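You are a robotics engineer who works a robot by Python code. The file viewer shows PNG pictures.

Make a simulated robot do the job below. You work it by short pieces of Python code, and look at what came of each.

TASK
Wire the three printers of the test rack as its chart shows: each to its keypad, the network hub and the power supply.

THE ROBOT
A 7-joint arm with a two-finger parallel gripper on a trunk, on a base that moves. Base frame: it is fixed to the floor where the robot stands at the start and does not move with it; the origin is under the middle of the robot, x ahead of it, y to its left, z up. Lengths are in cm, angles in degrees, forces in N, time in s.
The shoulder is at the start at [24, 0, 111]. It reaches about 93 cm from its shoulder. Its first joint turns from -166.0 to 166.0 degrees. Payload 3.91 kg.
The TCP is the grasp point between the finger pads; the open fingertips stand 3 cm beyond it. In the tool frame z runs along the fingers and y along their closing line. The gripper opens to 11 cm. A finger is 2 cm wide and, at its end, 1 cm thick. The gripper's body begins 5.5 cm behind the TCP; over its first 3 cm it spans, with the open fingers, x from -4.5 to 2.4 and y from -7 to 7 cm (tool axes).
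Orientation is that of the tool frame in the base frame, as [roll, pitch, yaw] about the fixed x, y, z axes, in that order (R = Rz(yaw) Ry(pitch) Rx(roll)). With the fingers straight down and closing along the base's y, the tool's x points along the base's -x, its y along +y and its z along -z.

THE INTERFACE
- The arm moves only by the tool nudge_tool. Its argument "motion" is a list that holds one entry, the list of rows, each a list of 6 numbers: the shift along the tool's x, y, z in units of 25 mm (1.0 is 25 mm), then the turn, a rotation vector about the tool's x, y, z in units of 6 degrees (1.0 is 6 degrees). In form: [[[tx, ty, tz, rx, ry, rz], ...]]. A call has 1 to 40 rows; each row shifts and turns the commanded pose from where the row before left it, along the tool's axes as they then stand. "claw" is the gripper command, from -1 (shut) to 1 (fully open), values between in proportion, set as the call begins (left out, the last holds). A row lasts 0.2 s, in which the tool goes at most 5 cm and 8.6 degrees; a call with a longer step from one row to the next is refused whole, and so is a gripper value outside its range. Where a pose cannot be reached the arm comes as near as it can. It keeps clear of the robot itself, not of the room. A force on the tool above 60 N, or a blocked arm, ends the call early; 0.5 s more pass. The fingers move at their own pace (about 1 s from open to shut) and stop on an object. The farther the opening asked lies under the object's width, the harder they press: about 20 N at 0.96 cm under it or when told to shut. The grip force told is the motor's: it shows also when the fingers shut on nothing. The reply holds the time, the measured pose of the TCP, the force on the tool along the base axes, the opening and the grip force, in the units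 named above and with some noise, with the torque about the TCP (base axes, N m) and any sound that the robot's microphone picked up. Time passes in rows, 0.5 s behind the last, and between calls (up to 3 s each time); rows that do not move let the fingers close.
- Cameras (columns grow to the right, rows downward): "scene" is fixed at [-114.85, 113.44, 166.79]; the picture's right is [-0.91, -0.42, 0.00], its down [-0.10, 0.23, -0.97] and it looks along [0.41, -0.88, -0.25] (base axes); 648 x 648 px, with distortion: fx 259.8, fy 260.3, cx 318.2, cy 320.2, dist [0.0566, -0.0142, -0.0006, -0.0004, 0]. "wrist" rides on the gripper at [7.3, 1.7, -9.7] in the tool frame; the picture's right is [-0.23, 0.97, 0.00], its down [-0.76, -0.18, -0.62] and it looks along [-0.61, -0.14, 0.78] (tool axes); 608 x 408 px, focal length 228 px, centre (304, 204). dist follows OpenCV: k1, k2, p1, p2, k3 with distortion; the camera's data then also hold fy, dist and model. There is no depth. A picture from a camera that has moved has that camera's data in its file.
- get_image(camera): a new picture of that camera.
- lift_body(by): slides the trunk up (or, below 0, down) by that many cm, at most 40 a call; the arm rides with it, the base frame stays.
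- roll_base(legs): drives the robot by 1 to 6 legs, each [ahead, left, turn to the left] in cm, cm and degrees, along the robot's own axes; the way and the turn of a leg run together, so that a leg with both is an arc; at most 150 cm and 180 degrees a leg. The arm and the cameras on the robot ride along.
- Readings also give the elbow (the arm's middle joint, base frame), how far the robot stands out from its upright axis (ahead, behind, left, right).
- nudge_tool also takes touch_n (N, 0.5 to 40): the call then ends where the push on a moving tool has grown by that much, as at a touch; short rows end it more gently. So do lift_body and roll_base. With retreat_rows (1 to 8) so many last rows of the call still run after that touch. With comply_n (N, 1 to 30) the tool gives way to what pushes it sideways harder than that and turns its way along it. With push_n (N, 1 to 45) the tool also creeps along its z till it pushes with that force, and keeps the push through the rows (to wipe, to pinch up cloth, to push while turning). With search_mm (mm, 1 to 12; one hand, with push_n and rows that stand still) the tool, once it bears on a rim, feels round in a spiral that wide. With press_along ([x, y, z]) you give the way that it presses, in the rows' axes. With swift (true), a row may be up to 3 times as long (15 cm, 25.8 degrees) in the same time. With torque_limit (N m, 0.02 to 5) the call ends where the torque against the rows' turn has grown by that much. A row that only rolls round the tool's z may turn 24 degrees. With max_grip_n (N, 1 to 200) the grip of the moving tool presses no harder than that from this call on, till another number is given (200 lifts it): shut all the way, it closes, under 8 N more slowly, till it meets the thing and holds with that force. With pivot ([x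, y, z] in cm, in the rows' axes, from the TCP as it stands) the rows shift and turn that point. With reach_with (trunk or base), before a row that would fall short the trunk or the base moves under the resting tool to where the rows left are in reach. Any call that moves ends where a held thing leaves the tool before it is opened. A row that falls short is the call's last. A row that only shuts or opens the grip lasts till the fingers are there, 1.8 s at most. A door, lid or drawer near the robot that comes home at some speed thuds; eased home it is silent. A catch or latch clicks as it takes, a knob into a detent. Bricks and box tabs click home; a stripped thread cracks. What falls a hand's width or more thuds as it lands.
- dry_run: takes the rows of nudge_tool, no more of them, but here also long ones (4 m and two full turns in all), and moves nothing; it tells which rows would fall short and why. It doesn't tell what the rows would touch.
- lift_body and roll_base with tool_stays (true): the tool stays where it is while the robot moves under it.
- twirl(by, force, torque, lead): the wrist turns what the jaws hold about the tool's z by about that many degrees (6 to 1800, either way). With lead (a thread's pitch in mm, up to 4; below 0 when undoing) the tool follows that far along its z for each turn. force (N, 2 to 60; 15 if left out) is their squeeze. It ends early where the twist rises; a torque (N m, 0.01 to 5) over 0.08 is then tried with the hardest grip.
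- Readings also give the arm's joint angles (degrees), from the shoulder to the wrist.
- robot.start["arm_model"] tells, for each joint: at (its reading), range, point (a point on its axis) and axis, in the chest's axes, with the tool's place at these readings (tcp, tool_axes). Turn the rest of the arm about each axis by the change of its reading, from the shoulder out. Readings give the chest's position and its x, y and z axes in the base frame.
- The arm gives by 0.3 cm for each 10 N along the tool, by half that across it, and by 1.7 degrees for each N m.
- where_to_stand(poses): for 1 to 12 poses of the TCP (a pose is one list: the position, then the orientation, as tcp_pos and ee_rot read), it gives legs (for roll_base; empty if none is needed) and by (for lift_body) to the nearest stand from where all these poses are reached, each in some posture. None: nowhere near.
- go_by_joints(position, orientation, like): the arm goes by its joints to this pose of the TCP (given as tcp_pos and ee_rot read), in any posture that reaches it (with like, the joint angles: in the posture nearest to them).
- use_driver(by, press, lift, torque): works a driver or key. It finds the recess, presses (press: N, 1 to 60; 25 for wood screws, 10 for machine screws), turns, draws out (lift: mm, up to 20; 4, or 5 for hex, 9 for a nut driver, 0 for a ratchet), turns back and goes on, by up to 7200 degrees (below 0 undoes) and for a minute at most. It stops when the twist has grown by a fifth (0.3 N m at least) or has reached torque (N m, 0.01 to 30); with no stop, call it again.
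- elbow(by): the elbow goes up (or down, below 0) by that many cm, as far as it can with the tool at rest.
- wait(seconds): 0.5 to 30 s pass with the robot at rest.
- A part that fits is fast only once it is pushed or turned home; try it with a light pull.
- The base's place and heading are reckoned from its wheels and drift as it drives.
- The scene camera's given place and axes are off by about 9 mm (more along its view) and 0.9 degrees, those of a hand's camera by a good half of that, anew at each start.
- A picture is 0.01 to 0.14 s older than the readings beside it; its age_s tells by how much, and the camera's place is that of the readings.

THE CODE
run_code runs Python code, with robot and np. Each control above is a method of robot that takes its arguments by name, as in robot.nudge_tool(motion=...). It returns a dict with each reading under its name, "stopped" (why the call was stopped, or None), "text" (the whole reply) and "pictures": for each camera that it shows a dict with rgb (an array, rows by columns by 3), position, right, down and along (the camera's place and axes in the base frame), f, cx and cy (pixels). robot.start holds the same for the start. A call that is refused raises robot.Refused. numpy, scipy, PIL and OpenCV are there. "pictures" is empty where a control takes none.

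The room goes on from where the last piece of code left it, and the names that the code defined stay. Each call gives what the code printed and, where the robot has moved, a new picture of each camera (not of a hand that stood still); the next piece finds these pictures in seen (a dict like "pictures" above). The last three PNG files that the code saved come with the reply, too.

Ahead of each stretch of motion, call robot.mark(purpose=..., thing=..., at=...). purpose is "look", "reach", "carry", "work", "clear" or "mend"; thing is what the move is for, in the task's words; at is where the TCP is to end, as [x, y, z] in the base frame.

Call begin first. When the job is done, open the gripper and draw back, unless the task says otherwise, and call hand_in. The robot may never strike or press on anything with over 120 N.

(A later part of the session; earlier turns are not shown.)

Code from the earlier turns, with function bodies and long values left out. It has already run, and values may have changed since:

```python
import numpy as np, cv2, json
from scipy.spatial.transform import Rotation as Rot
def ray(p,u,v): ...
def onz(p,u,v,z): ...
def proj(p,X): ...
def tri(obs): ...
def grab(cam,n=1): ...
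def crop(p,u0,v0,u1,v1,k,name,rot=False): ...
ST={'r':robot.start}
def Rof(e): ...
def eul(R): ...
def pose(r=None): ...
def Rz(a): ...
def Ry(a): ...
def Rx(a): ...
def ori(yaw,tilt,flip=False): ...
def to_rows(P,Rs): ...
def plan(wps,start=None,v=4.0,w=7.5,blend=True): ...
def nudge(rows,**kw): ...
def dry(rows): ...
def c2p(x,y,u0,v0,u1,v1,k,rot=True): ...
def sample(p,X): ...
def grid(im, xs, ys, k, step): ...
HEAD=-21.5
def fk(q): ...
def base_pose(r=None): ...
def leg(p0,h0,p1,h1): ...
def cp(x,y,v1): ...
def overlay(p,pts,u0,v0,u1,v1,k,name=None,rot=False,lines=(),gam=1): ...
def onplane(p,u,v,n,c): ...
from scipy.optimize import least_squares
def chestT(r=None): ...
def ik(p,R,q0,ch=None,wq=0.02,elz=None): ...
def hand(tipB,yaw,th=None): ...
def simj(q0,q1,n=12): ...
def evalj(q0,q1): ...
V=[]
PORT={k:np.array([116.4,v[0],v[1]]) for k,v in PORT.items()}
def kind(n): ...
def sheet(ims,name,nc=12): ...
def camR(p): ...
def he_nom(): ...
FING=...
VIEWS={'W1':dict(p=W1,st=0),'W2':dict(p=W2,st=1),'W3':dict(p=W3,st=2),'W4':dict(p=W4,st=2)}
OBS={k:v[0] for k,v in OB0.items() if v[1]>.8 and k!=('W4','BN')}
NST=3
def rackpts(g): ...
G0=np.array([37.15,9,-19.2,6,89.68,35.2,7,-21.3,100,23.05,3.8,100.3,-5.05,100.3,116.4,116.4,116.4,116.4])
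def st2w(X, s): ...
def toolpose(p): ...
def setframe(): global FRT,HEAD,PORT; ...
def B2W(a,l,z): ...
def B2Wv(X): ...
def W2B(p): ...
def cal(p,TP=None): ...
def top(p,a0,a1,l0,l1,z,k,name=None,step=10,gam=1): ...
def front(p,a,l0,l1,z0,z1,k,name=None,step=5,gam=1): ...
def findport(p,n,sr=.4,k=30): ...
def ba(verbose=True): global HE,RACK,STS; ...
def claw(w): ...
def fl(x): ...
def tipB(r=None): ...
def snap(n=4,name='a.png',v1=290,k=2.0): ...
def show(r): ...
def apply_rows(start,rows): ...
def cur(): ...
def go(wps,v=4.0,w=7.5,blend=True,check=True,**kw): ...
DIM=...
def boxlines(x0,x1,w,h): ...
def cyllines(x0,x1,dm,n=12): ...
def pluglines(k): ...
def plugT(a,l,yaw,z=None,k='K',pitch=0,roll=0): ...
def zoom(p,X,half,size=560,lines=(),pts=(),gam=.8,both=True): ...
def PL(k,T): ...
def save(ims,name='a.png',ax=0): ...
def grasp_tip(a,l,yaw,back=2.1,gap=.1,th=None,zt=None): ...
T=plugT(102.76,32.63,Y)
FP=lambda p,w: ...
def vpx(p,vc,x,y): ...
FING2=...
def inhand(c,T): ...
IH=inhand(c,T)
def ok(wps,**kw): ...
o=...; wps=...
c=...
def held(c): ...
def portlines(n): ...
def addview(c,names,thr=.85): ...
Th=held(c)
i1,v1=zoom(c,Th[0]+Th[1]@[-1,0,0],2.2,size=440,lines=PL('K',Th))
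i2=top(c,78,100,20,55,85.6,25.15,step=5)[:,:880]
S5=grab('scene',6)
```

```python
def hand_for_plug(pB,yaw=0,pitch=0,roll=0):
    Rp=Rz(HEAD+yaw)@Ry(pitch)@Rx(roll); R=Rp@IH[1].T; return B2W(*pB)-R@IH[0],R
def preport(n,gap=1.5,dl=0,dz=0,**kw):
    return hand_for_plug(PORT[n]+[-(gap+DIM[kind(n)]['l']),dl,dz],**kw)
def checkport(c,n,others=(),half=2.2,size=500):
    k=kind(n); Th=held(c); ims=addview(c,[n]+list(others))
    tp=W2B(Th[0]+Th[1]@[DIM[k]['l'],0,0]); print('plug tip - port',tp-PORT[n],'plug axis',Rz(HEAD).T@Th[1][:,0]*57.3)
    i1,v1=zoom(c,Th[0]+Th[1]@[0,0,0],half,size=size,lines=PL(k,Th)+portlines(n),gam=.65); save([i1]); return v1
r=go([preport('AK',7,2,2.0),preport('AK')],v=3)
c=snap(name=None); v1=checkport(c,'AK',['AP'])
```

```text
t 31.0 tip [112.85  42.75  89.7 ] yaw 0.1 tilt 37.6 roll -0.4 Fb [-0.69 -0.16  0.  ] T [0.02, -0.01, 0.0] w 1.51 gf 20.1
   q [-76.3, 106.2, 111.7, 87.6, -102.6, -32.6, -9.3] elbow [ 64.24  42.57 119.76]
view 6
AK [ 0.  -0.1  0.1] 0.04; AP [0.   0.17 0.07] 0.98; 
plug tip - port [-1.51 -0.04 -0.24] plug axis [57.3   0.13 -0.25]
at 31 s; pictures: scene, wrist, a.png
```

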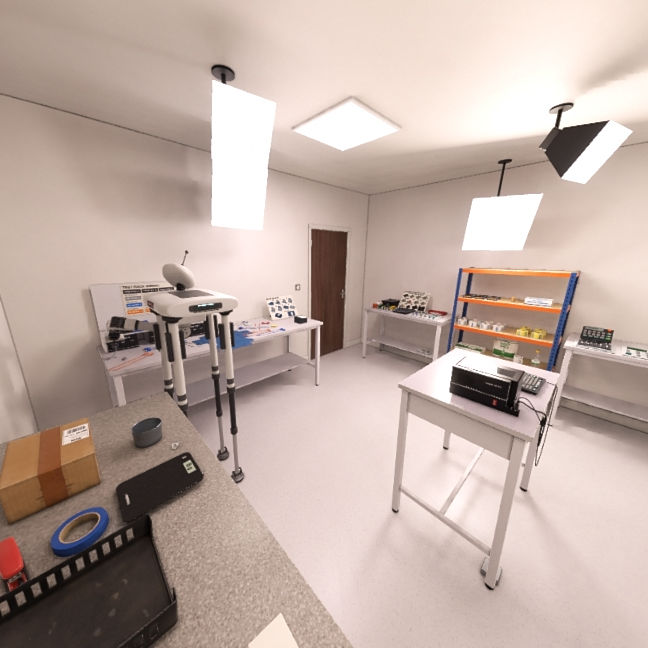

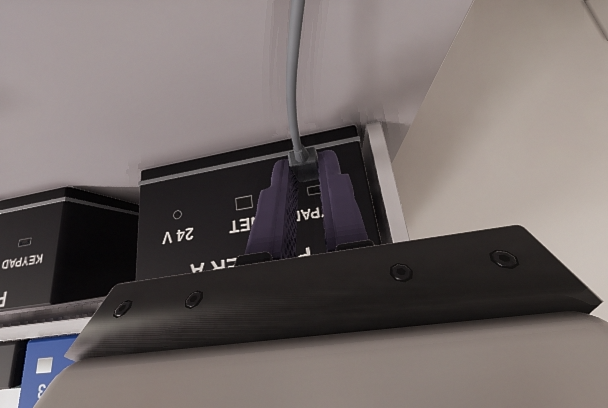

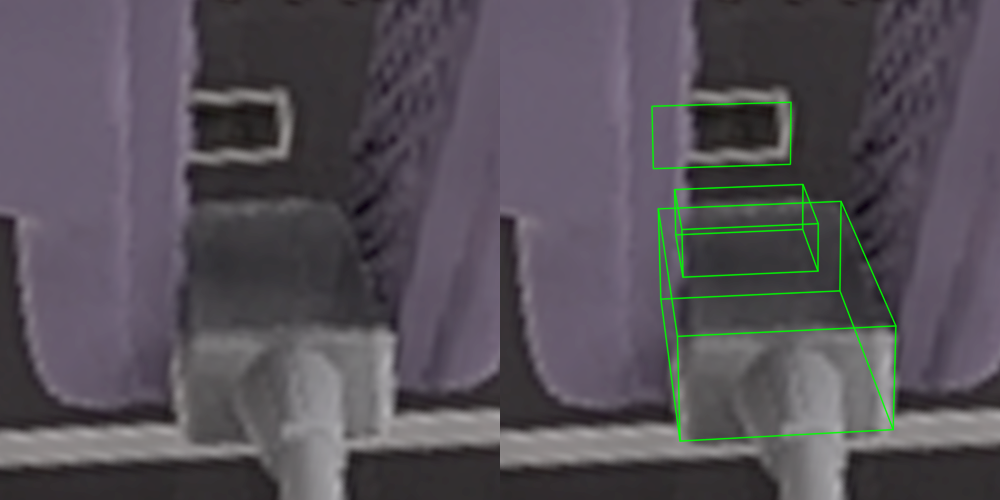

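```python
ims=addview(c,['AN','AP','BK','N1']); sheet(ims,'b.png',4)
FING=FING[:4]+FING2
VP={}
def ba(verbose=True):
    names=list(VIEWS); nv=len(names); tn,Rn=he_nom()
    TP={n:toolpose(VIEWS[n]['p']) for n in names}
    idx={n:[k[1] for k in OBS if k[0]==n] for n in names}
    UV={n:np.array([OBS[n,m] for m in idx[n]]) for n in names}
    def un(x): return x[:6],x[6:24],x[24:24+3*NST].reshape(-1,3),x[24+3*NST:24+3*NST+6*nv].reshape(-1,6),x[-3:]
    def pr(Xt,h):
        Rc=Rn@Rot.from_rotvec(h[3:],degrees=True).as_matrix(); c=(Xt-(tn+h[:3]))@Rc
        return np.c_[304+228.4*c[:,0]/c[:,2],204+228.4*c[:,1]/c[:,2]]
    def f(x,det=False):
        h,g,S,D,fg=un(x); RP=rackpts(g); e=[];d={}
        for i,n in enumerate(names):
            if not idx[n]: continue
            P,R=TP[n]; R=R@Rot.from_rotvec(D[i,3:],degrees=True).as_matrix()
            X=st2w(np.array([RP[m] for m in idx[n]]),S[VIEWS[n]['st']])
            d[n]=pr((X-P-D[i,:3])@R,h)-UV[n]; e.append(d[n].ravel()/.25)
        Xf=np.array([a for a,b in FING],float); Xf[:,0]*=1+fg[0]; Xf[:,2]+=fg[1]; Xf[:,1]+=np.sign(Xf[:,1])*fg[2]
        d['f']=pr(Xf,h)-np.array([b for a,b in FING]); e.append(d['f'].ravel()/.5)
        if det: return d
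        e+=[h[:3]/.4,h[3:]/.5,(D[:,:3]/.05).ravel(),(D[:,3:]/.08).ravel(),fg/[.05,.05,.1],(np.diff(S,axis=0)/[1.5,1.5,1.5]).ravel(),S[2]/[.001,.001,1],[(g[15]-g[17])/.01,(g[15]-g[16])/.05,(g[14]-g[16])/.3]]
        return np.concatenate(e)
    x0=np.r_[np.zeros(6),G0,np.zeros(3*NST+6*nv+3)]
    s=least_squares(f,x0,loss='soft_l1',f_scale=2); h,g,S,D,fg=un(s.x)
    sd=np.sqrt(np.diag(np.linalg.pinv(s.jac.T@s.jac)))
    global HE,RACK,STS
    HE=(tn+h[:3],Rn@Rot.from_rotvec(h[3:],degrees=True).as_matrix()); RACK=rackpts(g); STS=S; setframe()
    for i,n in enumerate(names): VIEWS[n]['p']['fit']=(TP[n][0]+D[i,:3],TP[n][1]@Rot.from_rotvec(D[i,3:],degrees=True).as_matrix())
    if verbose:
        print('he',HE[0],h[3:],'sd',sd[:6]);print('g',g);print('S',S[-1],'fg',fg,'D',D[-1])
        print({n:round(float(np.sqrt((v**2).mean())),2) for n,v in f(s.x,True).items()})
ba()
c=cal(V[-1],V[-1]['fit']); Th=held(c)
print(W2B(Th[0]+Th[1]@[1.05,0,0])-PORT['AK'])
i1,v1=zoom(c,Th[0],2.2,size=500,lines=PL('K',Th)+portlines('AK'),gam=.65); save([i1])
```

```text
AN [0.   0.1  0.07] 0.91; AP [0.   0.17 0.07] 0.98; BK [0.   0.3  0.07] 0.89; N1 [ 0.    0.07 -0.4 ] -0.04; 
he [ 7.01  1.45 -9.47] [-0.01  0.19 -0.05] sd [0.05 0.04 0.07 0.11 0.14 0.06]
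g [ 36.81   8.81 -19.14   6.    89.96  34.8    6.81 -21.15 100.24  22.83   3.8  100.46  -5.16 100.46 116.44 116.45 116.44 116.45]
S [-0.   0.   0.4] fg [-0.04 -0.01  0.1 ] D [-0.02 -0.   -0.01  0.01  0.    0.01]
{'W1': 0.08, 'W2': 0.07, 'W3': 0.06, 'W4': 0.07, 'V5': 0.1, 'V6': 0.05, 'f': 0.29}
[-1.41 -0.11 -0.37]
at 31 s; pictures: b.png, a.png
```

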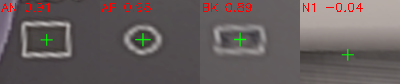

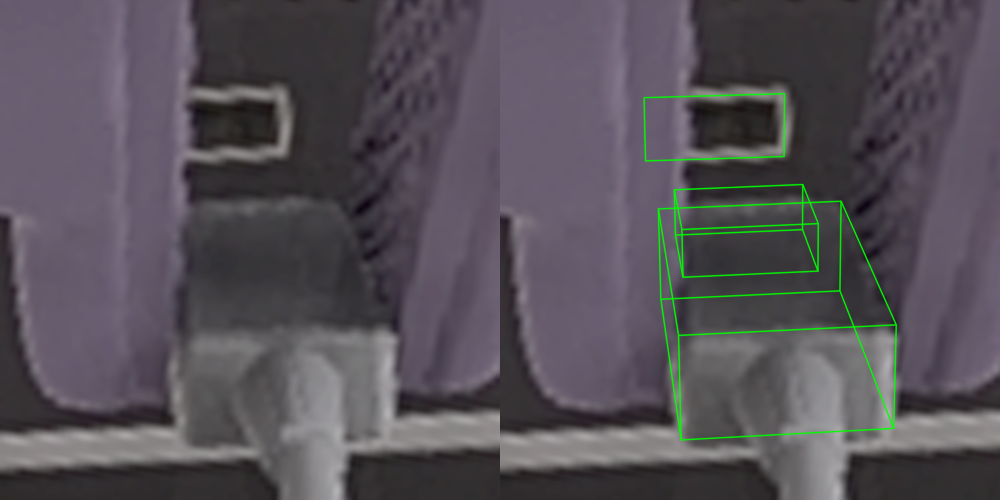

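```python
def cur():
    if np.allclose(V[-1]['tcp'],pose()[0]): return V[-1].get('fit') or toolpose(V[-1])
    return pose()
IH=(IH[0]+IH[1]@[-.15,0,.06],IH[1])
def axial(P,R,steps,axis=None):
    ax=Rz(HEAD)[:,0] if axis is None else axis
    return [[float(x) for x in np.r_[R.T@ax*s/2.5,0,0,0]] for s in steps]
def insert(n,touch=8,over=.1,**kw):
    k=kind(n); st=cur(); pre=preport(n,.5,**kw)
    rows=plan([pre],start=st,v=.5,w=2,blend=False)
    tot=.5+DIM[k]['l']+over; m=int(np.ceil(tot/.17))
    rows+=axial(*pre,[tot/m]*m)
    r=nudge(rows,touch_n=touch); P,R=pose()
    print('body front - port',W2B(P+R@IH[0])-PORT[n]); return r
robot.mark(purpose='work',thing='keypad cable into printer A, KEYPAD port',at=fl(hand_for_plug(PORT['AK'])[0]))
r=insert('AK')
c=snap(name=None); v1=checkport(c,'AN',['AP','BK'])
```

```text
t 34.5 tip [115.    42.8   90.17] yaw 0.0 tilt 37.5 roll 0.2 Fb [-1.77 -0.68 -0.9 ] T [0.01, 0.04, -0.02] w 1.51 gf 20.3
   q [-73.1, 105.3, 111.4, 83.0, -103.6, -34.1, -7.6] elbow [ 65.91  42.16 119.02]
    stopped in row 13: the force on the tool changed by as much as was asked; the commanded pose now lies on the row's line, as far along as the tool got
body front - port [-0.37 -0.01  0.12]
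view 7
AN [0.  0.  0.1] 0.93; AP [0.   0.03 0.13] 0.91; BK [ 0.   -0.33  0.4 ] 0.0; 
plug tip - port [1.07 5.99 0.14] plug axis [57.3   0.08 -0.37]
at 34 s; pictures: scene, wrist, a.png
```

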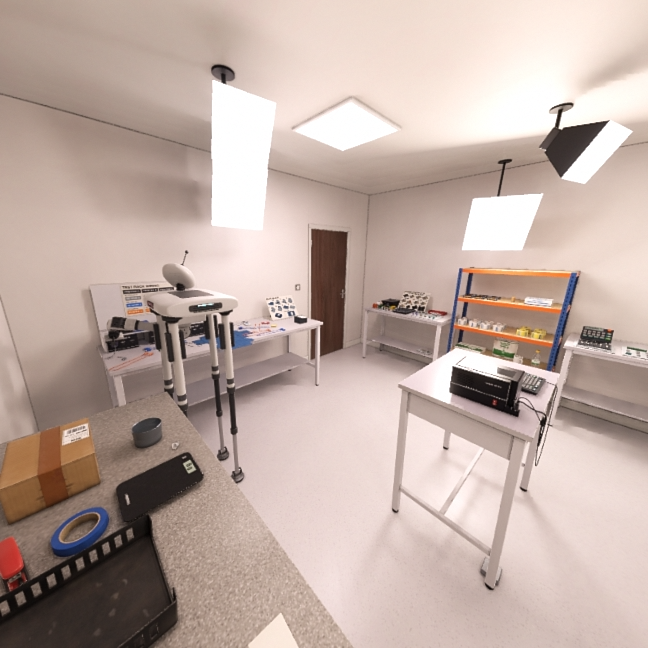

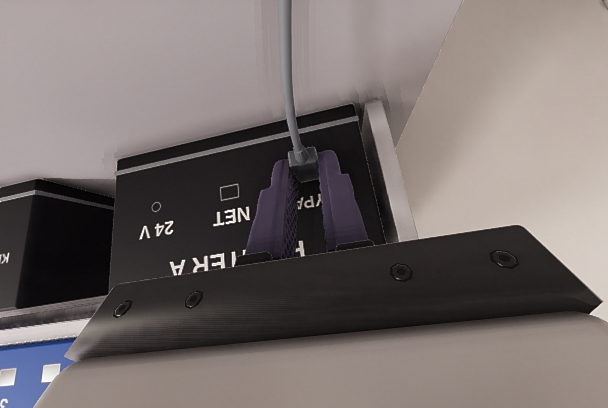

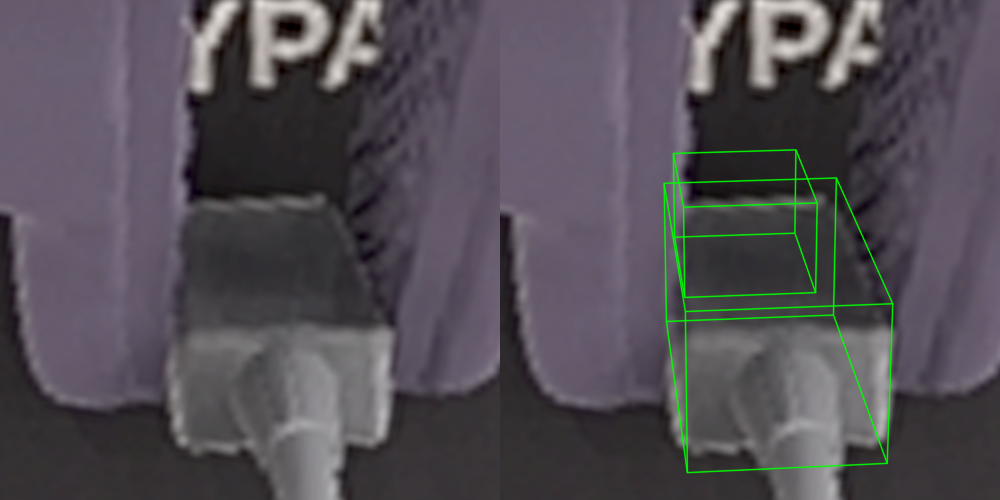

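```python
def press(F=16,n=6,**kw):
    P,R=pose(); ax=R.T@Rz(HEAD)[:,0]
    r=nudge([[0]*6]*n,push_n=F,press_along=[float(x) for x in ax],**kw); return r
r=press(16,6); P,R=pose(); print('body front - port',W2B(P+R@IH[0])-PORT['AK'])
c=snap(name=None); ims=addview(c,['AN','AP']); Th=held(c)
i1,v1=zoom(c,Th[0],2.2,size=440,lines=PL('K',Th)+portlines('AK'),gam=.65); save([i1])
```

```text
t 35.8 tip [115.41  42.93  90.24] yaw -0.1 tilt 37.1 roll 0.1 Fb [-14.16  -2.46  -1.2 ] T [0.11, 0.38, -0.13] w 1.51 gf 19.4
   q [-72.2, 104.6, 111.0, 81.4, -104.1, -35.3, -6.6] elbow [ 66.65  41.84 118.68]
    mean force: [-8.29, 1.84, -1.36]
    heard: snap
body front - port [0.04 0.12 0.18]
view 8
AN [0.   0.07 0.1 ] 0.95; AP [0.   0.07 0.07] 0.95;
at 36 s; pictures: scene, wrist, a.png
```

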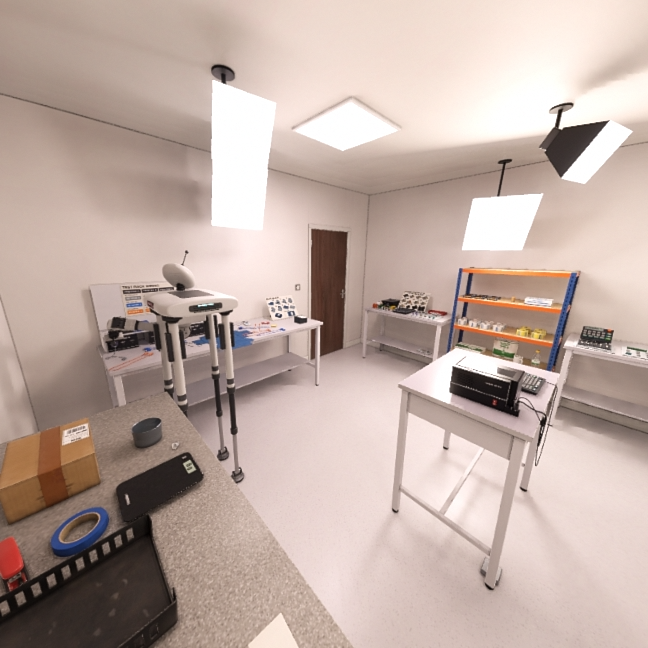

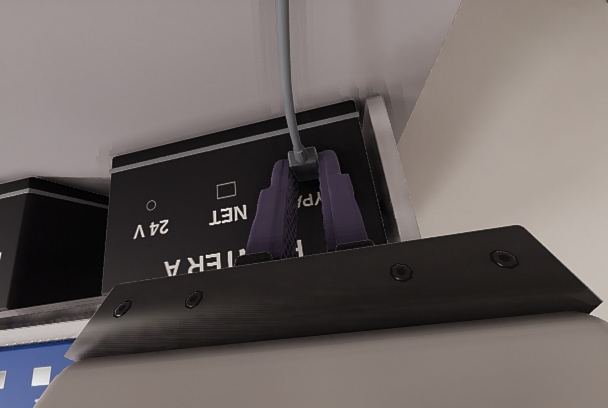

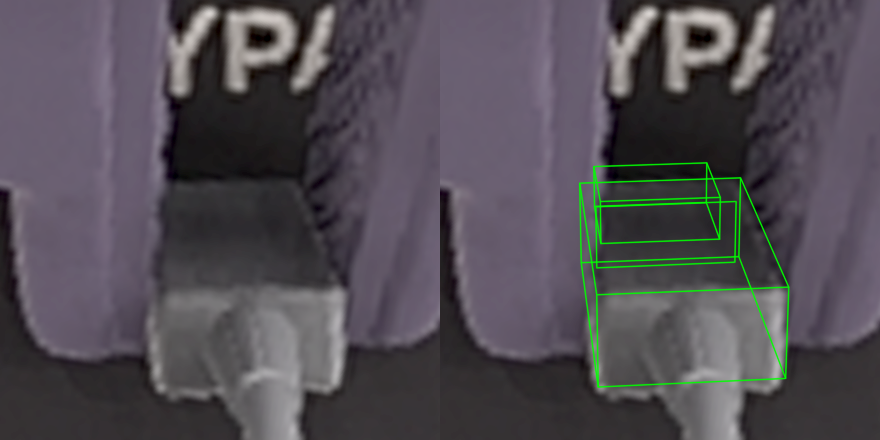

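```python
del OBS['V7','AN'],OBS['V7','AP']; OBS={k:v for k,v in OBS.items() if k[0] not in('V7','V8')}; VIEWS.pop('V7',None);VIEWS.pop('V8',None)
def C_(i): return cal(V[i],V[i].get('fit'))
c4=C_(1); c2=C_(2); c6=C_(6)
n_=Rz(HEAD)[:,0]
for cc,uv in [(c4,c2p(222,108,240,0,400,125,8)),(c4,c2p(0,283,240,0,400,125,8))]:
    print('bottom',W2B(onplane(cc,*uv,n_,n_@B2W(*PORT['AN']))))
i0=front(c6,116.44,26,40,84,87,60,step=.5,gam=.7)
ZT=85.15
T=plugT(104.6,25.7,97,k='N')
i1,v1=zoom(c4,T[0]+T[1]@[-.7,0,0],3,size=420,lines=PL('N',T));i2,v2=zoom(c2,T[0]+T[1]@[-.7,0,0],3,size=420,lines=PL('N',T))
save([i0,i1,i2])
```

```text
bottom [116.45  26.95  85.37]
bottom [116.45  31.59  85.21]
at 36 s; pictures: a.png
```

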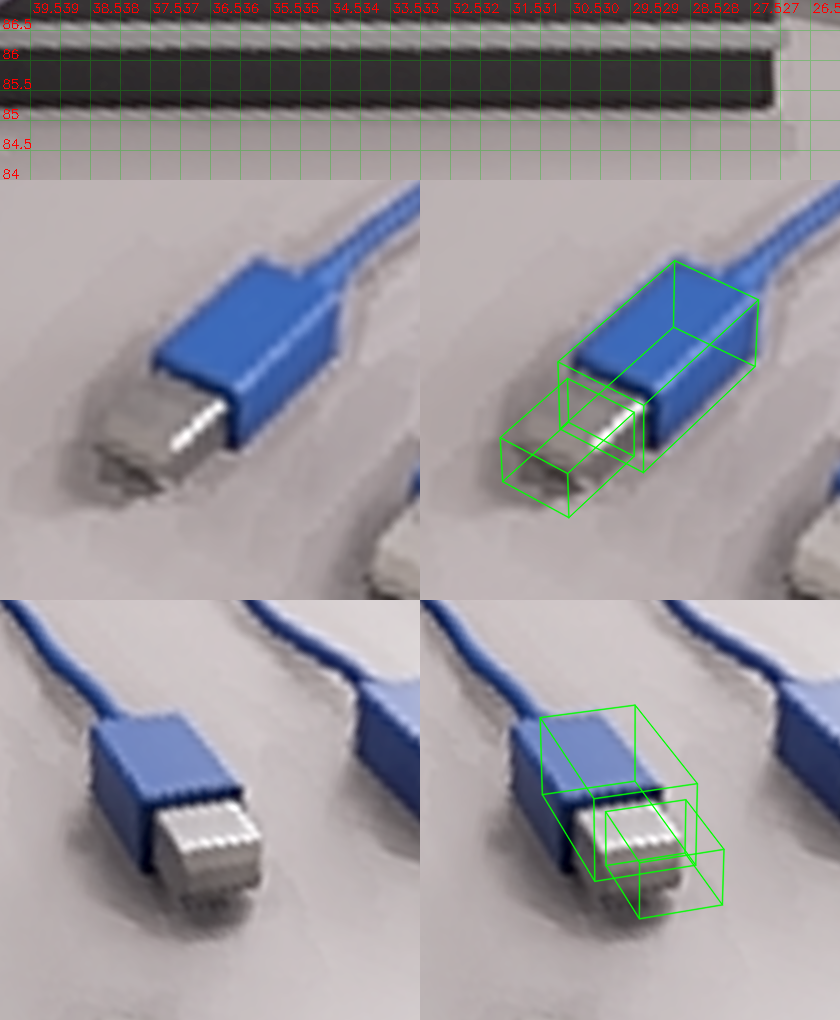

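```python
def fitplug(k,obs,x0,dims=False,flat=True,zs=.08):
    """obs: (vc,(fx,sy,sz),(x,y)); fx 0 front / -1 rear of body; sy,sz signs"""
    D=DIM[k]
    def f(x):
        T=plugT(x[0],x[1],x[2],ZT+x[8]/2+x[3],pitch=x[4],roll=x[5]); e=[]
        for vc,s,uv in obs:
            X=T[0]+T[1]@np.array([s[0]*x[6],s[1]*x[7]/2,s[2]*x[8]/2]); e.append((proj(vc,X)-uv)/vc['f']*np.linalg.norm(X-vc['position'])/.04)
        e.append([x[3]/(zs if flat else .5),x[4]/(.3 if flat else 10),x[5]/(.3 if flat else 20)]); e.append((x[6:]-[D['L'],D['W'],D['H']])/(.5 if dims else .001))
        return np.concatenate(e)
    s=least_squares(f,np.r_[x0,0,0,0,D['L'],D['W'],D['H']]); print('fit',s.x,'rms',np.sqrt((s.fun**2).mean())); return s.x
o=[(v1,s,(x,y-180)) for s,(x,y) in [((0,-1,1),(153,357)),((0,1,1),(234,396)),((0,1,-1),(236,449)),((-1,-1,1),(257,257)),((-1,1,1),(340,300)),((-1,1,-1),(338,350))]]
o+=[(v2,s,(x,y-600)) for s,(x,y) in [((0,-1,1),(143,800)),((0,1,1),(242,788)),((0,-1,-1),(143,873)),((-1,-1,1),(90,726)),((-1,1,1),(180,713)),((-1,-1,-1),(93,792))]]
x=fitplug('N',o,[104.9,25.4,97],dims=True,zs=.5)
DIM['N'].update(L=x[6]+.04,W=x[7]+.05,H=x[8]+.05,l=1.25,h=.85)
T=plugT(x[0],x[1],x[2],ZT+x[8]/2+x[3])
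i1,v1=zoom(c4,T[0]+T[1]@[-.7,0,0],3,size=420,lines=PL('N',T));i2,v2=zoom(c2,T[0]+T[1]@[-.7,0,0],3,size=420,lines=PL('N',T))
save([i1,i2])
```

```text
fit [104.93  25.09  98.17  -0.19  -0.01  -0.12   2.69   1.49   1.1 ] rms 1.0276105406104594
at 36 s; pictures: a.png
```

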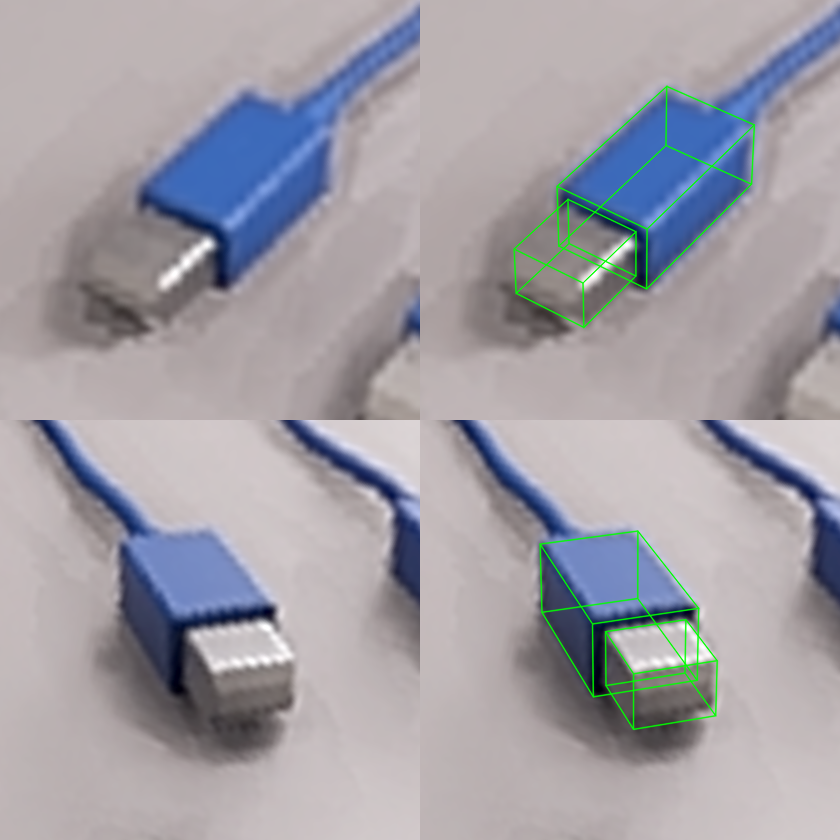

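```python
ZT=85.0; DIM['N'].update(L=2.7,W=1.5,H=1.15,l=1.4,h=.8)
def release_and(wps,w=3.0,thing='cable',v=4.0):
    P,R=cur(); ax=Rz(HEAD)[:,0]
    robot.mark(purpose='clear',thing=thing,at=fl(P-ax*.25-R[:,2]*4))
    P1=P-ax*.25
    rows=axial(P,R,[-.25,0,0])+plan([(P1-R[:,2]*2.5+[0,0,1.0],R)]+list(wps),start=(P1,R),v=v)
    t=robot.dry_run(motion=[rows[:40]])['text']
    if 'every row is in reach' not in t: raise RuntimeError(t)
    return rows,claw(w)
def leave(wps,thing,nxt,at,w=3.0,v=4.0,purpose='reach'):
    P,R=cur(); ax=Rz(HEAD)[:,0]; P1=P-ax*.25; P2=P1-R[:,2]*3+[0,0,1.2]
    r1=axial(P,R,[-.25,0,0])+plan([(P2,R)],start=(P1,R),v=2.5,blend=False); r2=plan(list(wps),start=(P2,R),v=v)
    t=robot.dry_run(motion=[(r1+r2)[:40]])['text']
    if 'every row is in reach' not in t: raise RuntimeError(t)
    robot.mark(purpose='clear',thing=thing,at=fl(P2))
    r=robot.nudge_tool(motion=[r1],claw=claw(w)); ST['r']=r
    if r['stopped'] or 'heard' in r['text']: show(r)
    if r['stopped']: return r
    robot.mark(purpose=purpose,thing=nxt,at=fl(at)); return nudge(r2)
Y=98.; gt=grasp_tip(104.93,25.1,Y)
r=leave([hand((104,33,96),50),hand(gt+[0,0,5.5],Y)],'keypad cable of printer A','network cable of printer A',hand(gt,Y)[0])
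c=snap()
```

```text
t 40.8 tip [105.71  23.84  91.15] yaw 98.2 tilt 38.2 roll -0.8 Fb [-0.3  -0.33  0.3 ] T [0.01, 0.01, 0.0] w 2.98 gf 0.1
   q [-43.8, 104.3, 106.5, 91.9, -81.1, -104.0, -143.4] elbow [ 80.28  31.14 119.04]
view 9
at 41 s; pictures: scene, wrist, a.png
```

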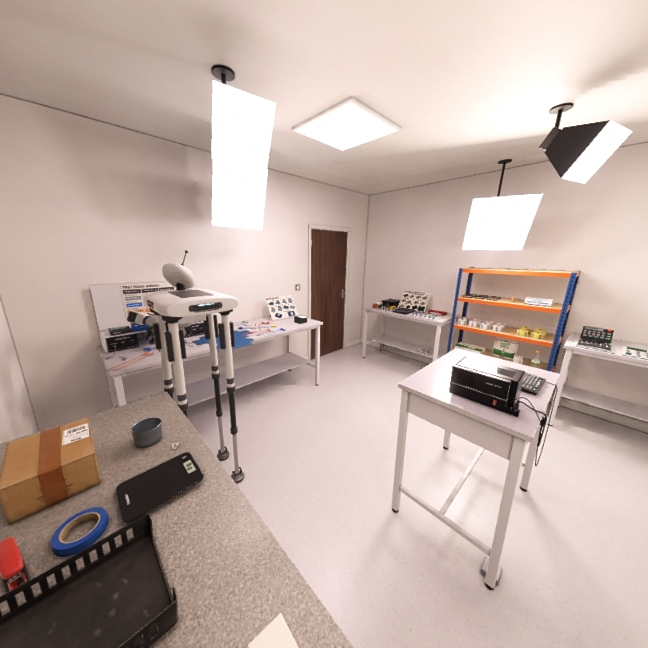

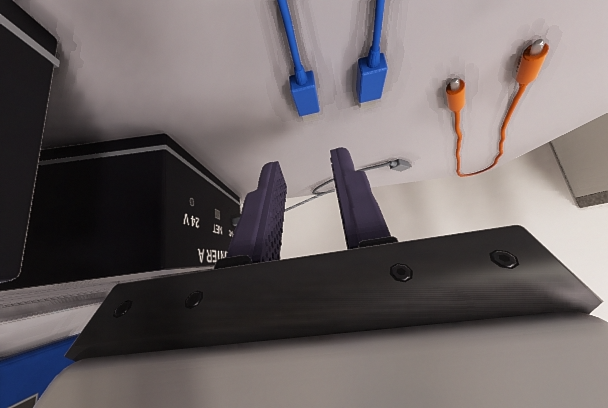

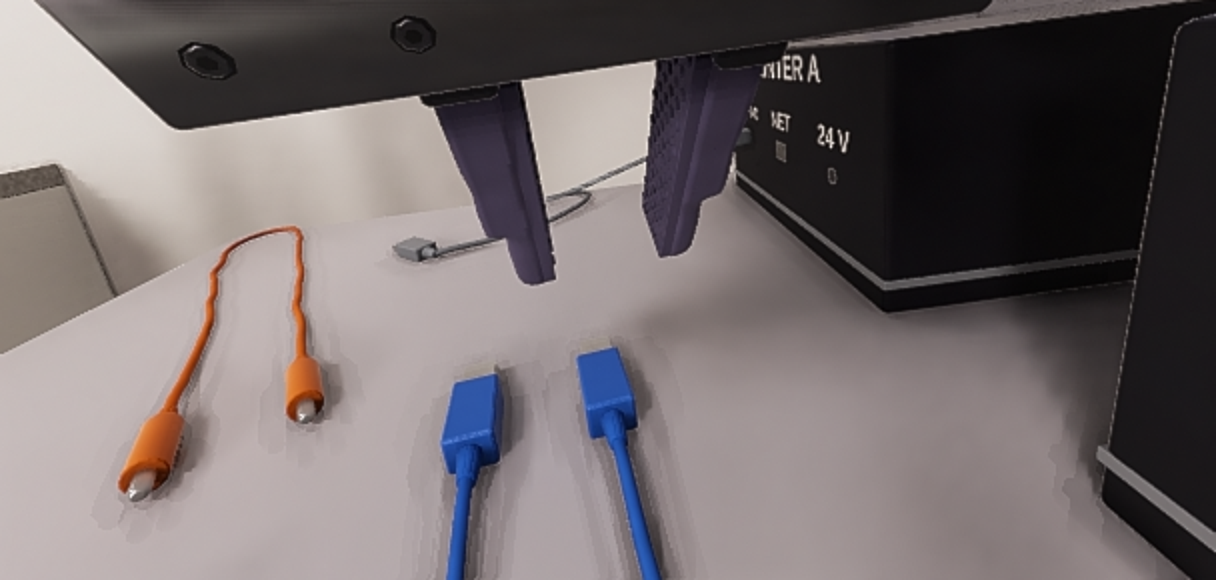

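```python
T=plugT(104.93,25.09,98.2,k='N')
i1,v1=zoom(c,T[0]+T[1]@[-.7,0,0],3,size=420,lines=PL('N',T))
i2,v2=zoom(c,B2W(98,43,86),11,size=840,both=False); i2=i2[280:560]
i3=top(c,80,118,18,60,85.4,20,step=5)
save([i1,i2]);save([i3],'b.png')
```

```text
at 41 s; pictures: a.png, b.png
```

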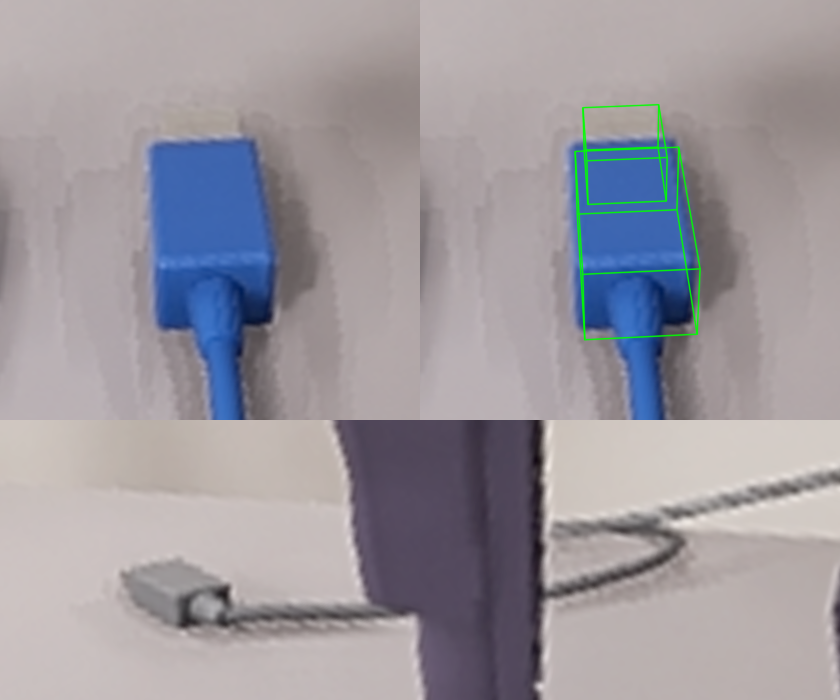

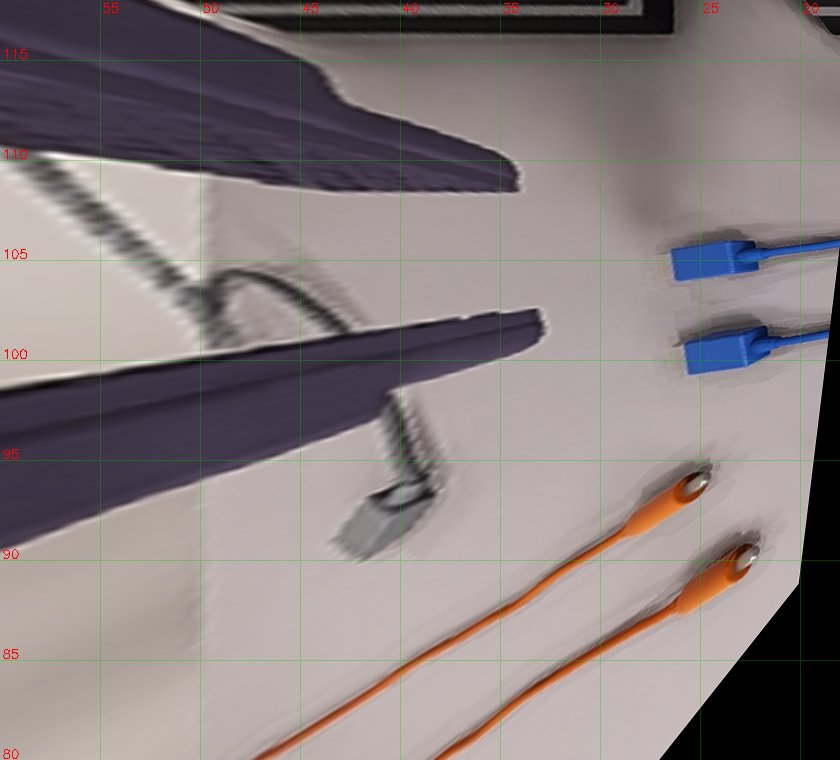

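```python
ZT=85.05
def pick(k,a,l,Y,z=None,back=2.1,gap=.08,via=(),pitch=0,th=None,close=True):
    global IH
    gt=grasp_tip(a,l,Y,back=back,gap=gap,th=th,zt=None if z is None else z-DIM[k]['H']/2)
    r=go(list(via)+[hand(gt+[0,0,1.5],Y,th),hand(gt,Y,th)],v=1.0,touch_n=5)
    if r['stopped'] or not close: return r
    r=nudge([[0]*6],claw=-1.0)
    c=snap(name=None); T=plugT(a,l,Y,z=z,k=k,pitch=pitch); IH=inhand(c,T); print('IH',IH[0])
    viewheld(c,k); return r
def viewheld(c,k,extra=(),name='a.png'):
    global vh
    Th=held(c); i1,vh=zoom(c,Th[0]+Th[1]@[-1,0,0],2.0,size=480,lines=PL(k,Th)+list(extra),gam=.7); save([i1],name)
r=pick('N',104.88,25.15,98.2)
```

```text
t 43.5 tip [105.04  23.92  85.7 ] yaw 98.2 tilt 37.8 roll -0.3 Fb [-0.3  -0.33 -0.2 ] T [0.0, 0.03, 0.01] w 2.98 gf 0.1
   q [-43.4, 99.8, 109.9, 92.0, -77.8, -101.1, -145.7] elbow [ 80.75  31.17 116.02]
t 44.2 tip [105.05  23.99  85.71] yaw 98.2 tilt 37.8 roll -0.3 Fb [-0.28 -0.11 -0.4 ] T [-0.03, -0.02, 0.01] w 1.51 gf 20.4
   q [-43.5, 99.8, 109.9, 92.2, -77.8, -101.1, -145.7] elbow [ 80.56  31.16 116.29]
    mean force: [-0.02, -0.04, 0.26]
view 10
IH [-0.9   0.    3.84]
at 44 s; pictures: scene, wrist, a.png
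```

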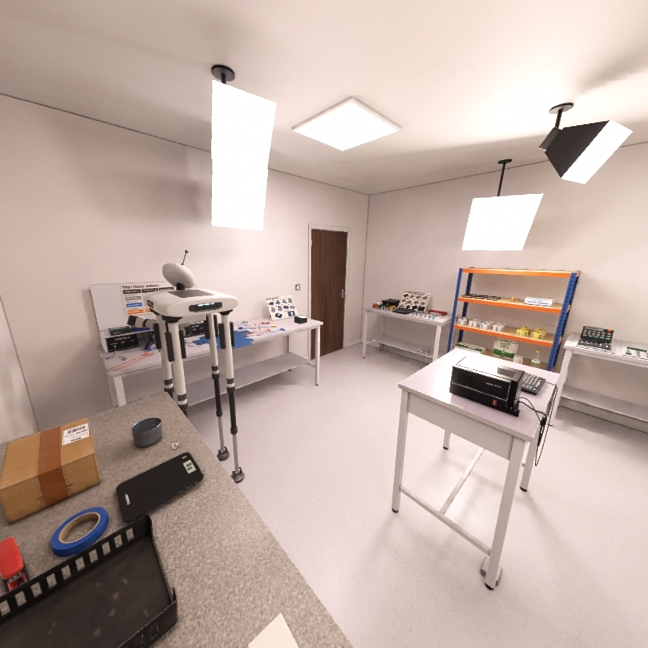

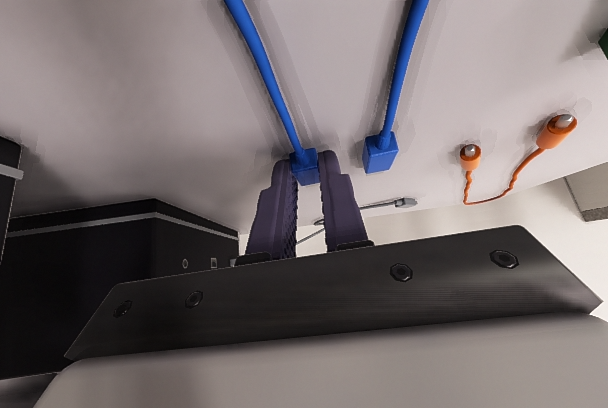

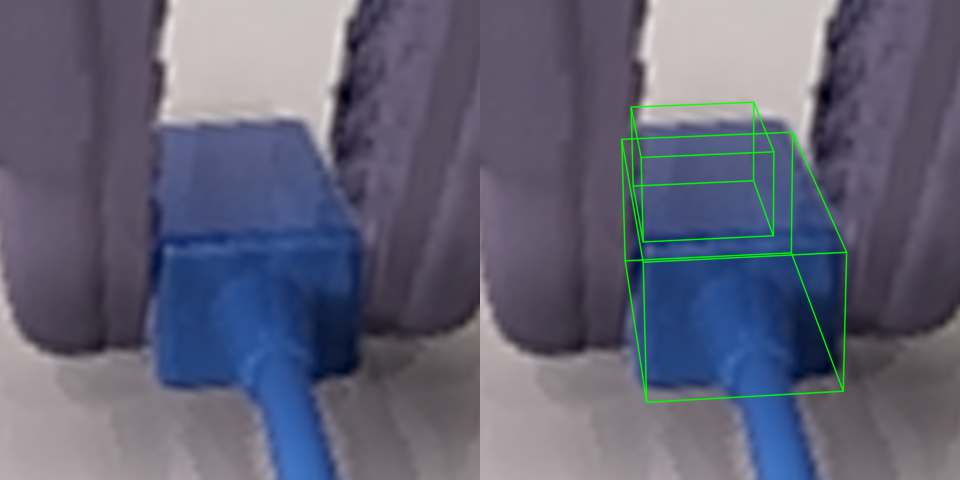

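```python
def adjust(dx=0,dy=0,dz=0,pitch=0,yaw=0,roll=0,about=-1.35):
    global IH
    o,R=IH; piv=o+R@[about,0,0]; R2=R@Rz(yaw)@Ry(pitch)@Rx(roll); IH=(piv+R@[dx,dy,dz]-R2@[about,0,0],R2)
adjust(dy=.04,dz=.115)
def refit(c,names,thr=.85,verbose=False):
    """refine only this view's pose from the ports it shows"""
    raw=c['raw']; P,R=toolpose(raw); obs=[];ims=[]
    for n in names:
        uv,pb,sc,im=findport(c,n); ims.append(im); print(n,(pb-PORT[n])[1:],round(float(sc),2),end='; ')
        if sc>thr: obs.append((n,uv))
    print()
    def f(x):
        cc=cal(raw,(P+x[:3],R@Rot.from_rotvec(x[3:],degrees=True).as_matrix()))
        return np.concatenate([(proj(cc,B2W(*PORT[n]))-uv)/.25 for n,uv in obs]+[x[:3]/.08,x[3:]/.1])
    x=least_squares(f,np.zeros(6),loss='soft_l1',f_scale=2).x; raw['fit']=(P+x[:3],R@Rot.from_rotvec(x[3:],degrees=True).as_matrix()); raw['obs']=obs
    print('pose shift',Rz(HEAD).T@x[:3],'res',np.abs(f(x)[:-6]*.25).max() if obs else None)
    return cal(raw,raw['fit'])
def atport(n,names):
    global c,vh
    c=snap(name=None); c=refit(c,names); k=kind(n); Th=held(c)
    print('plug tip - port',W2B(Th[0]+Th[1]@[DIM[k]['l'],0,0])-PORT[n],'axis',Rz(HEAD).T@Th[1][:,0]*57.3)
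    i1,vh=zoom(c,Th[0],2.2,size=480,lines=PL(k,Th)+portlines(n),gam=.65); save([i1])
robot.mark(purpose='carry',thing='network cable to printer A, NET port',at=fl(hand_for_plug(PORT['AN'])[0]))
r=go([hand((105,25,90.5),98),hand((107,33,91),55),preport('AN',4.5,0,.3,yaw=8),preport('AN')],v=3)
atport('AN',['AP','BK','BN'])
```

```text
t 48.1 tip [112.36  36.68  89.97] yaw -0.0 tilt 37.8 roll -0.3 Fb [-0.62 -0.35  0.3 ] T [-0.01, 0.0, -0.04] w 1.51 gf 20.3
   q [-77.2, 104.0, 106.2, 96.7, -86.6, -36.9, -25.9] elbow [ 63.64  42.85 118.91]
view 11
AP [-0.03  0.  ] 0.96; BK [-0.07 -0.03] 0.89; BN [-0.07 -0.03] 0.86; 
pose shift [ 0.02  0.03 -0.  ] res 0.09562312269076756
plug tip - port [-1.43 -0.11 -0.02] axis [57.3   0.06  0.04]
at 48 s; pictures: scene, wrist, a.png
```

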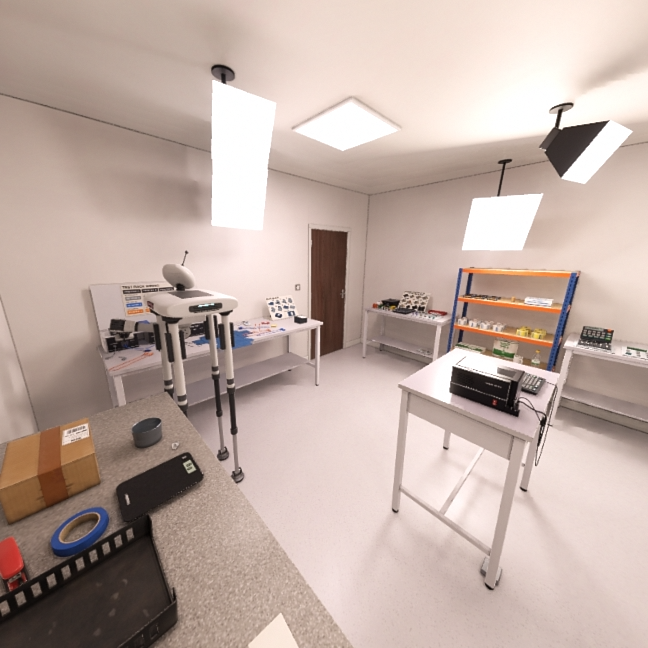

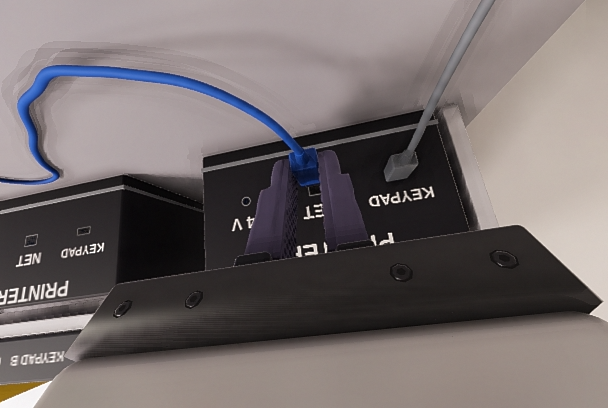

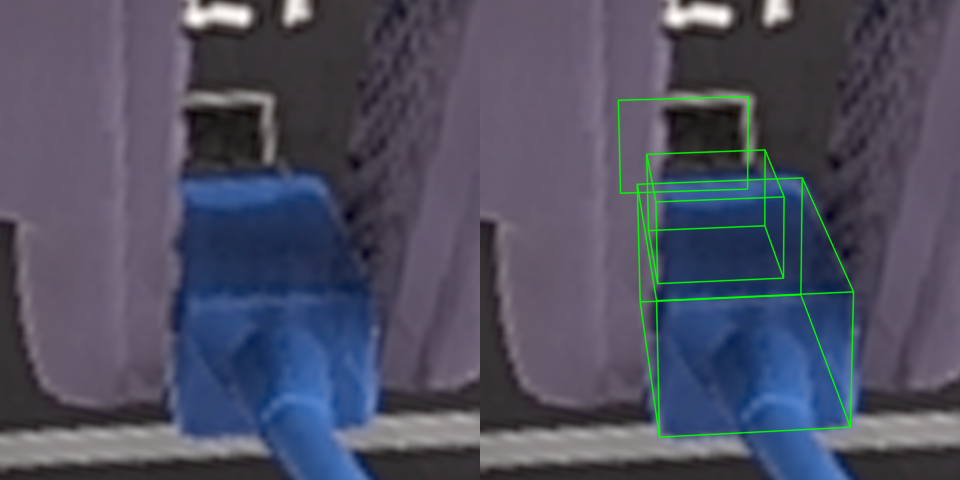

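```python
def seat(n,F=16,**kw):
    k=kind(n); r=insert(n,**kw); P,R=pose(); d=W2B(P+R@IH[0])-PORT[n]
    if d[0]<-DIM[k]['l']+.33: print('NOT ENTERED'); return False
    if 'snap' in r['text']: return True
    r=press(F,6); P,R=pose(); print('body front - port',W2B(P+R@IH[0])-PORT[n]); return 'heard' in r['text']
def after(n):
    global c
    c=snap(name=None); Th=held(c); i1,_=zoom(c,Th[0],2.6,size=380,lines=PL(kind(n),Th)+portlines(n),gam=.65); save([i1])
robot.mark(purpose='work',thing='network cable into printer A, NET port',at=fl(hand_for_plug(PORT['AN'])[0]))
print(seat('AN')); after('AN')
```

```text
t 51.1 tip [114.69  36.8   89.96] yaw -0.4 tilt 37.3 roll 0.4 Fb [-1.03  0.46  0.3 ] T [0.02, 0.01, 0.03] w 1.51 gf 20.4
   q [-73.5, 102.9, 106.4, 91.6, -88.2, -38.3, -22.9] elbow [ 65.97  42.35 118.04]
    stopped in row 13: the force on the tool changed by as much as was asked; the commanded pose now lies on the row's line, as far along as the tool got
body front - port [-0.54  0.02 -0.01]
t 52.6 tip [115.1   36.83  90.01] yaw -0.6 tilt 36.9 roll 0.2 Fb [-14.52  -0.99   2.3 ] T [0.07, 0.31, -0.06] w 1.51 gf 19.8
   q [-72.6, 102.2, 106.0, 89.9, -89.3, -39.2, -21.3] elbow [ 66.46  42.2  117.72]
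    mean force: [-9.19, 1.68, 1.02]
    heard: snap
body front - port [-0.12  0.04  0.03]
True
view 12
at 53 s; pictures: scene, wrist, a.png
```

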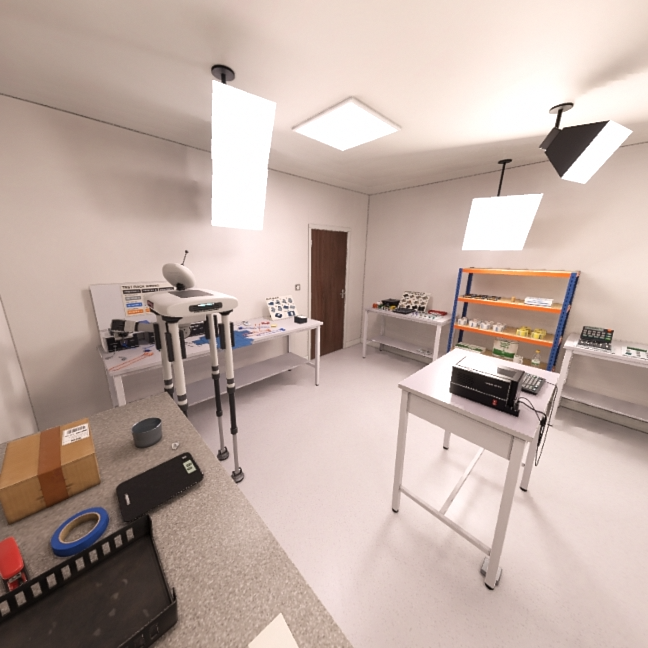

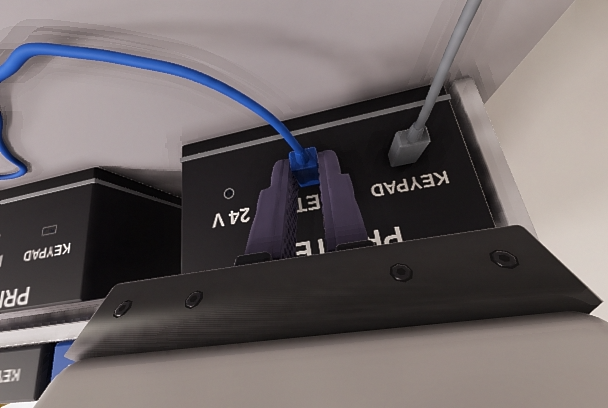

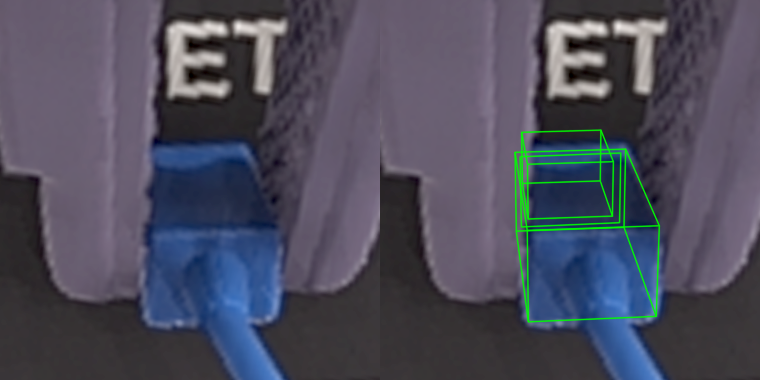

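```python
c9=C_(9)
def pv(k,T,cs,half=3,size=400,name='a.png'):
    global VC
    ims=[];VC=[]
    for cc in cs:
        i,v=zoom(cc,T[0]+T[1]@[-1,0,0],half,size=size,lines=PL(k,T)); ims.append(i);VC.append(v)
    save(ims,name)
pv('P',plugT(93.9,25.2,-56,k='P'),[c4,c2,c9])
```

```text
at 53 s; pictures: a.png
```

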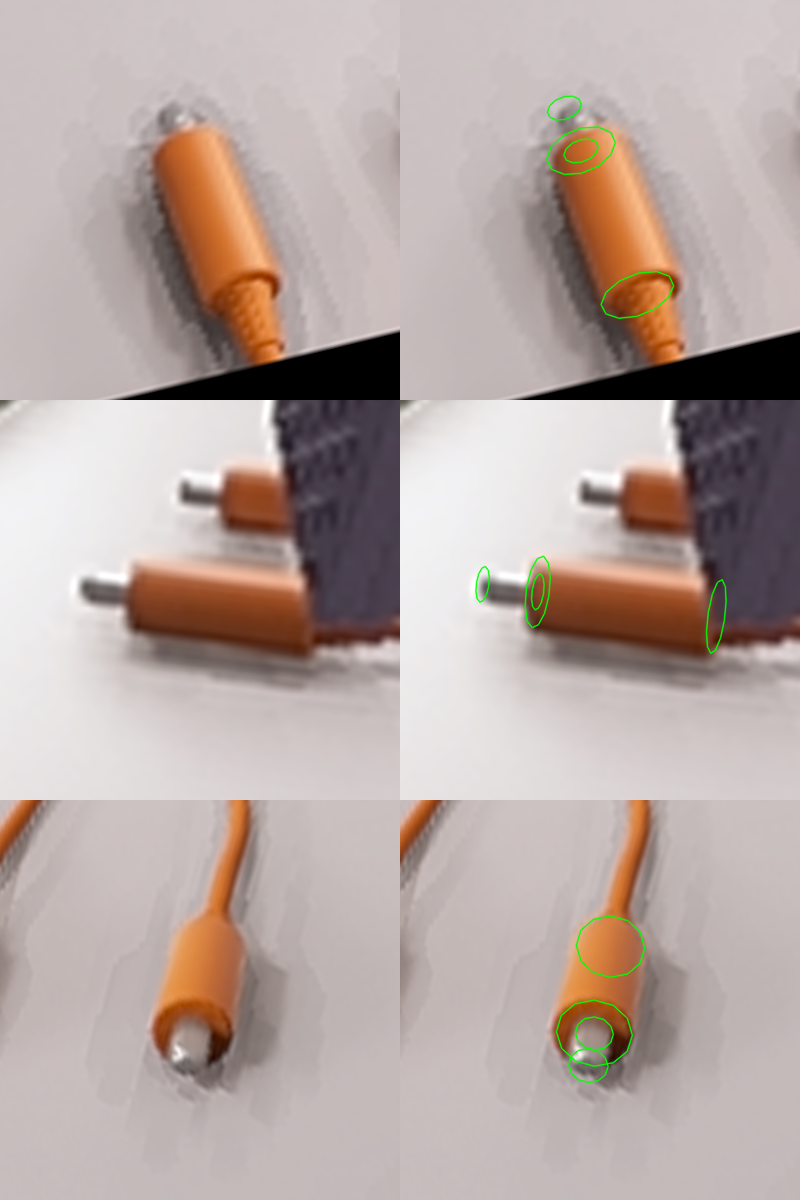

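```python
DIM['P'].update(L=2.75)
Y=-56.5; gt=grasp_tip(93.85,25.15,Y)
r=leave([hand((103,32,96),-25),hand(gt+[0,0,5.5],Y)],'network cable of printer A','power cable of printer A',hand(gt,Y)[0],w=2.8)
c=snap(name=None); pv('P',plugT(93.85,25.15,Y,k='P'),[c])
```

```text
t 56.4 tip [93.75 26.01 90.85] yaw -56.4 tilt 38.4 roll 0.6 Fb [ 0.26 -0.11  0.6 ] T [-0.03, -0.02, 0.02] w 2.79 gf 0.1
   q [-99.7, 91.3, 91.6, 117.0, -116.7, -58.7, 46.7] elbow [ 50.27  45.62 110.63]
view 13
at 56 s; pictures: scene, wrist, a.png
```

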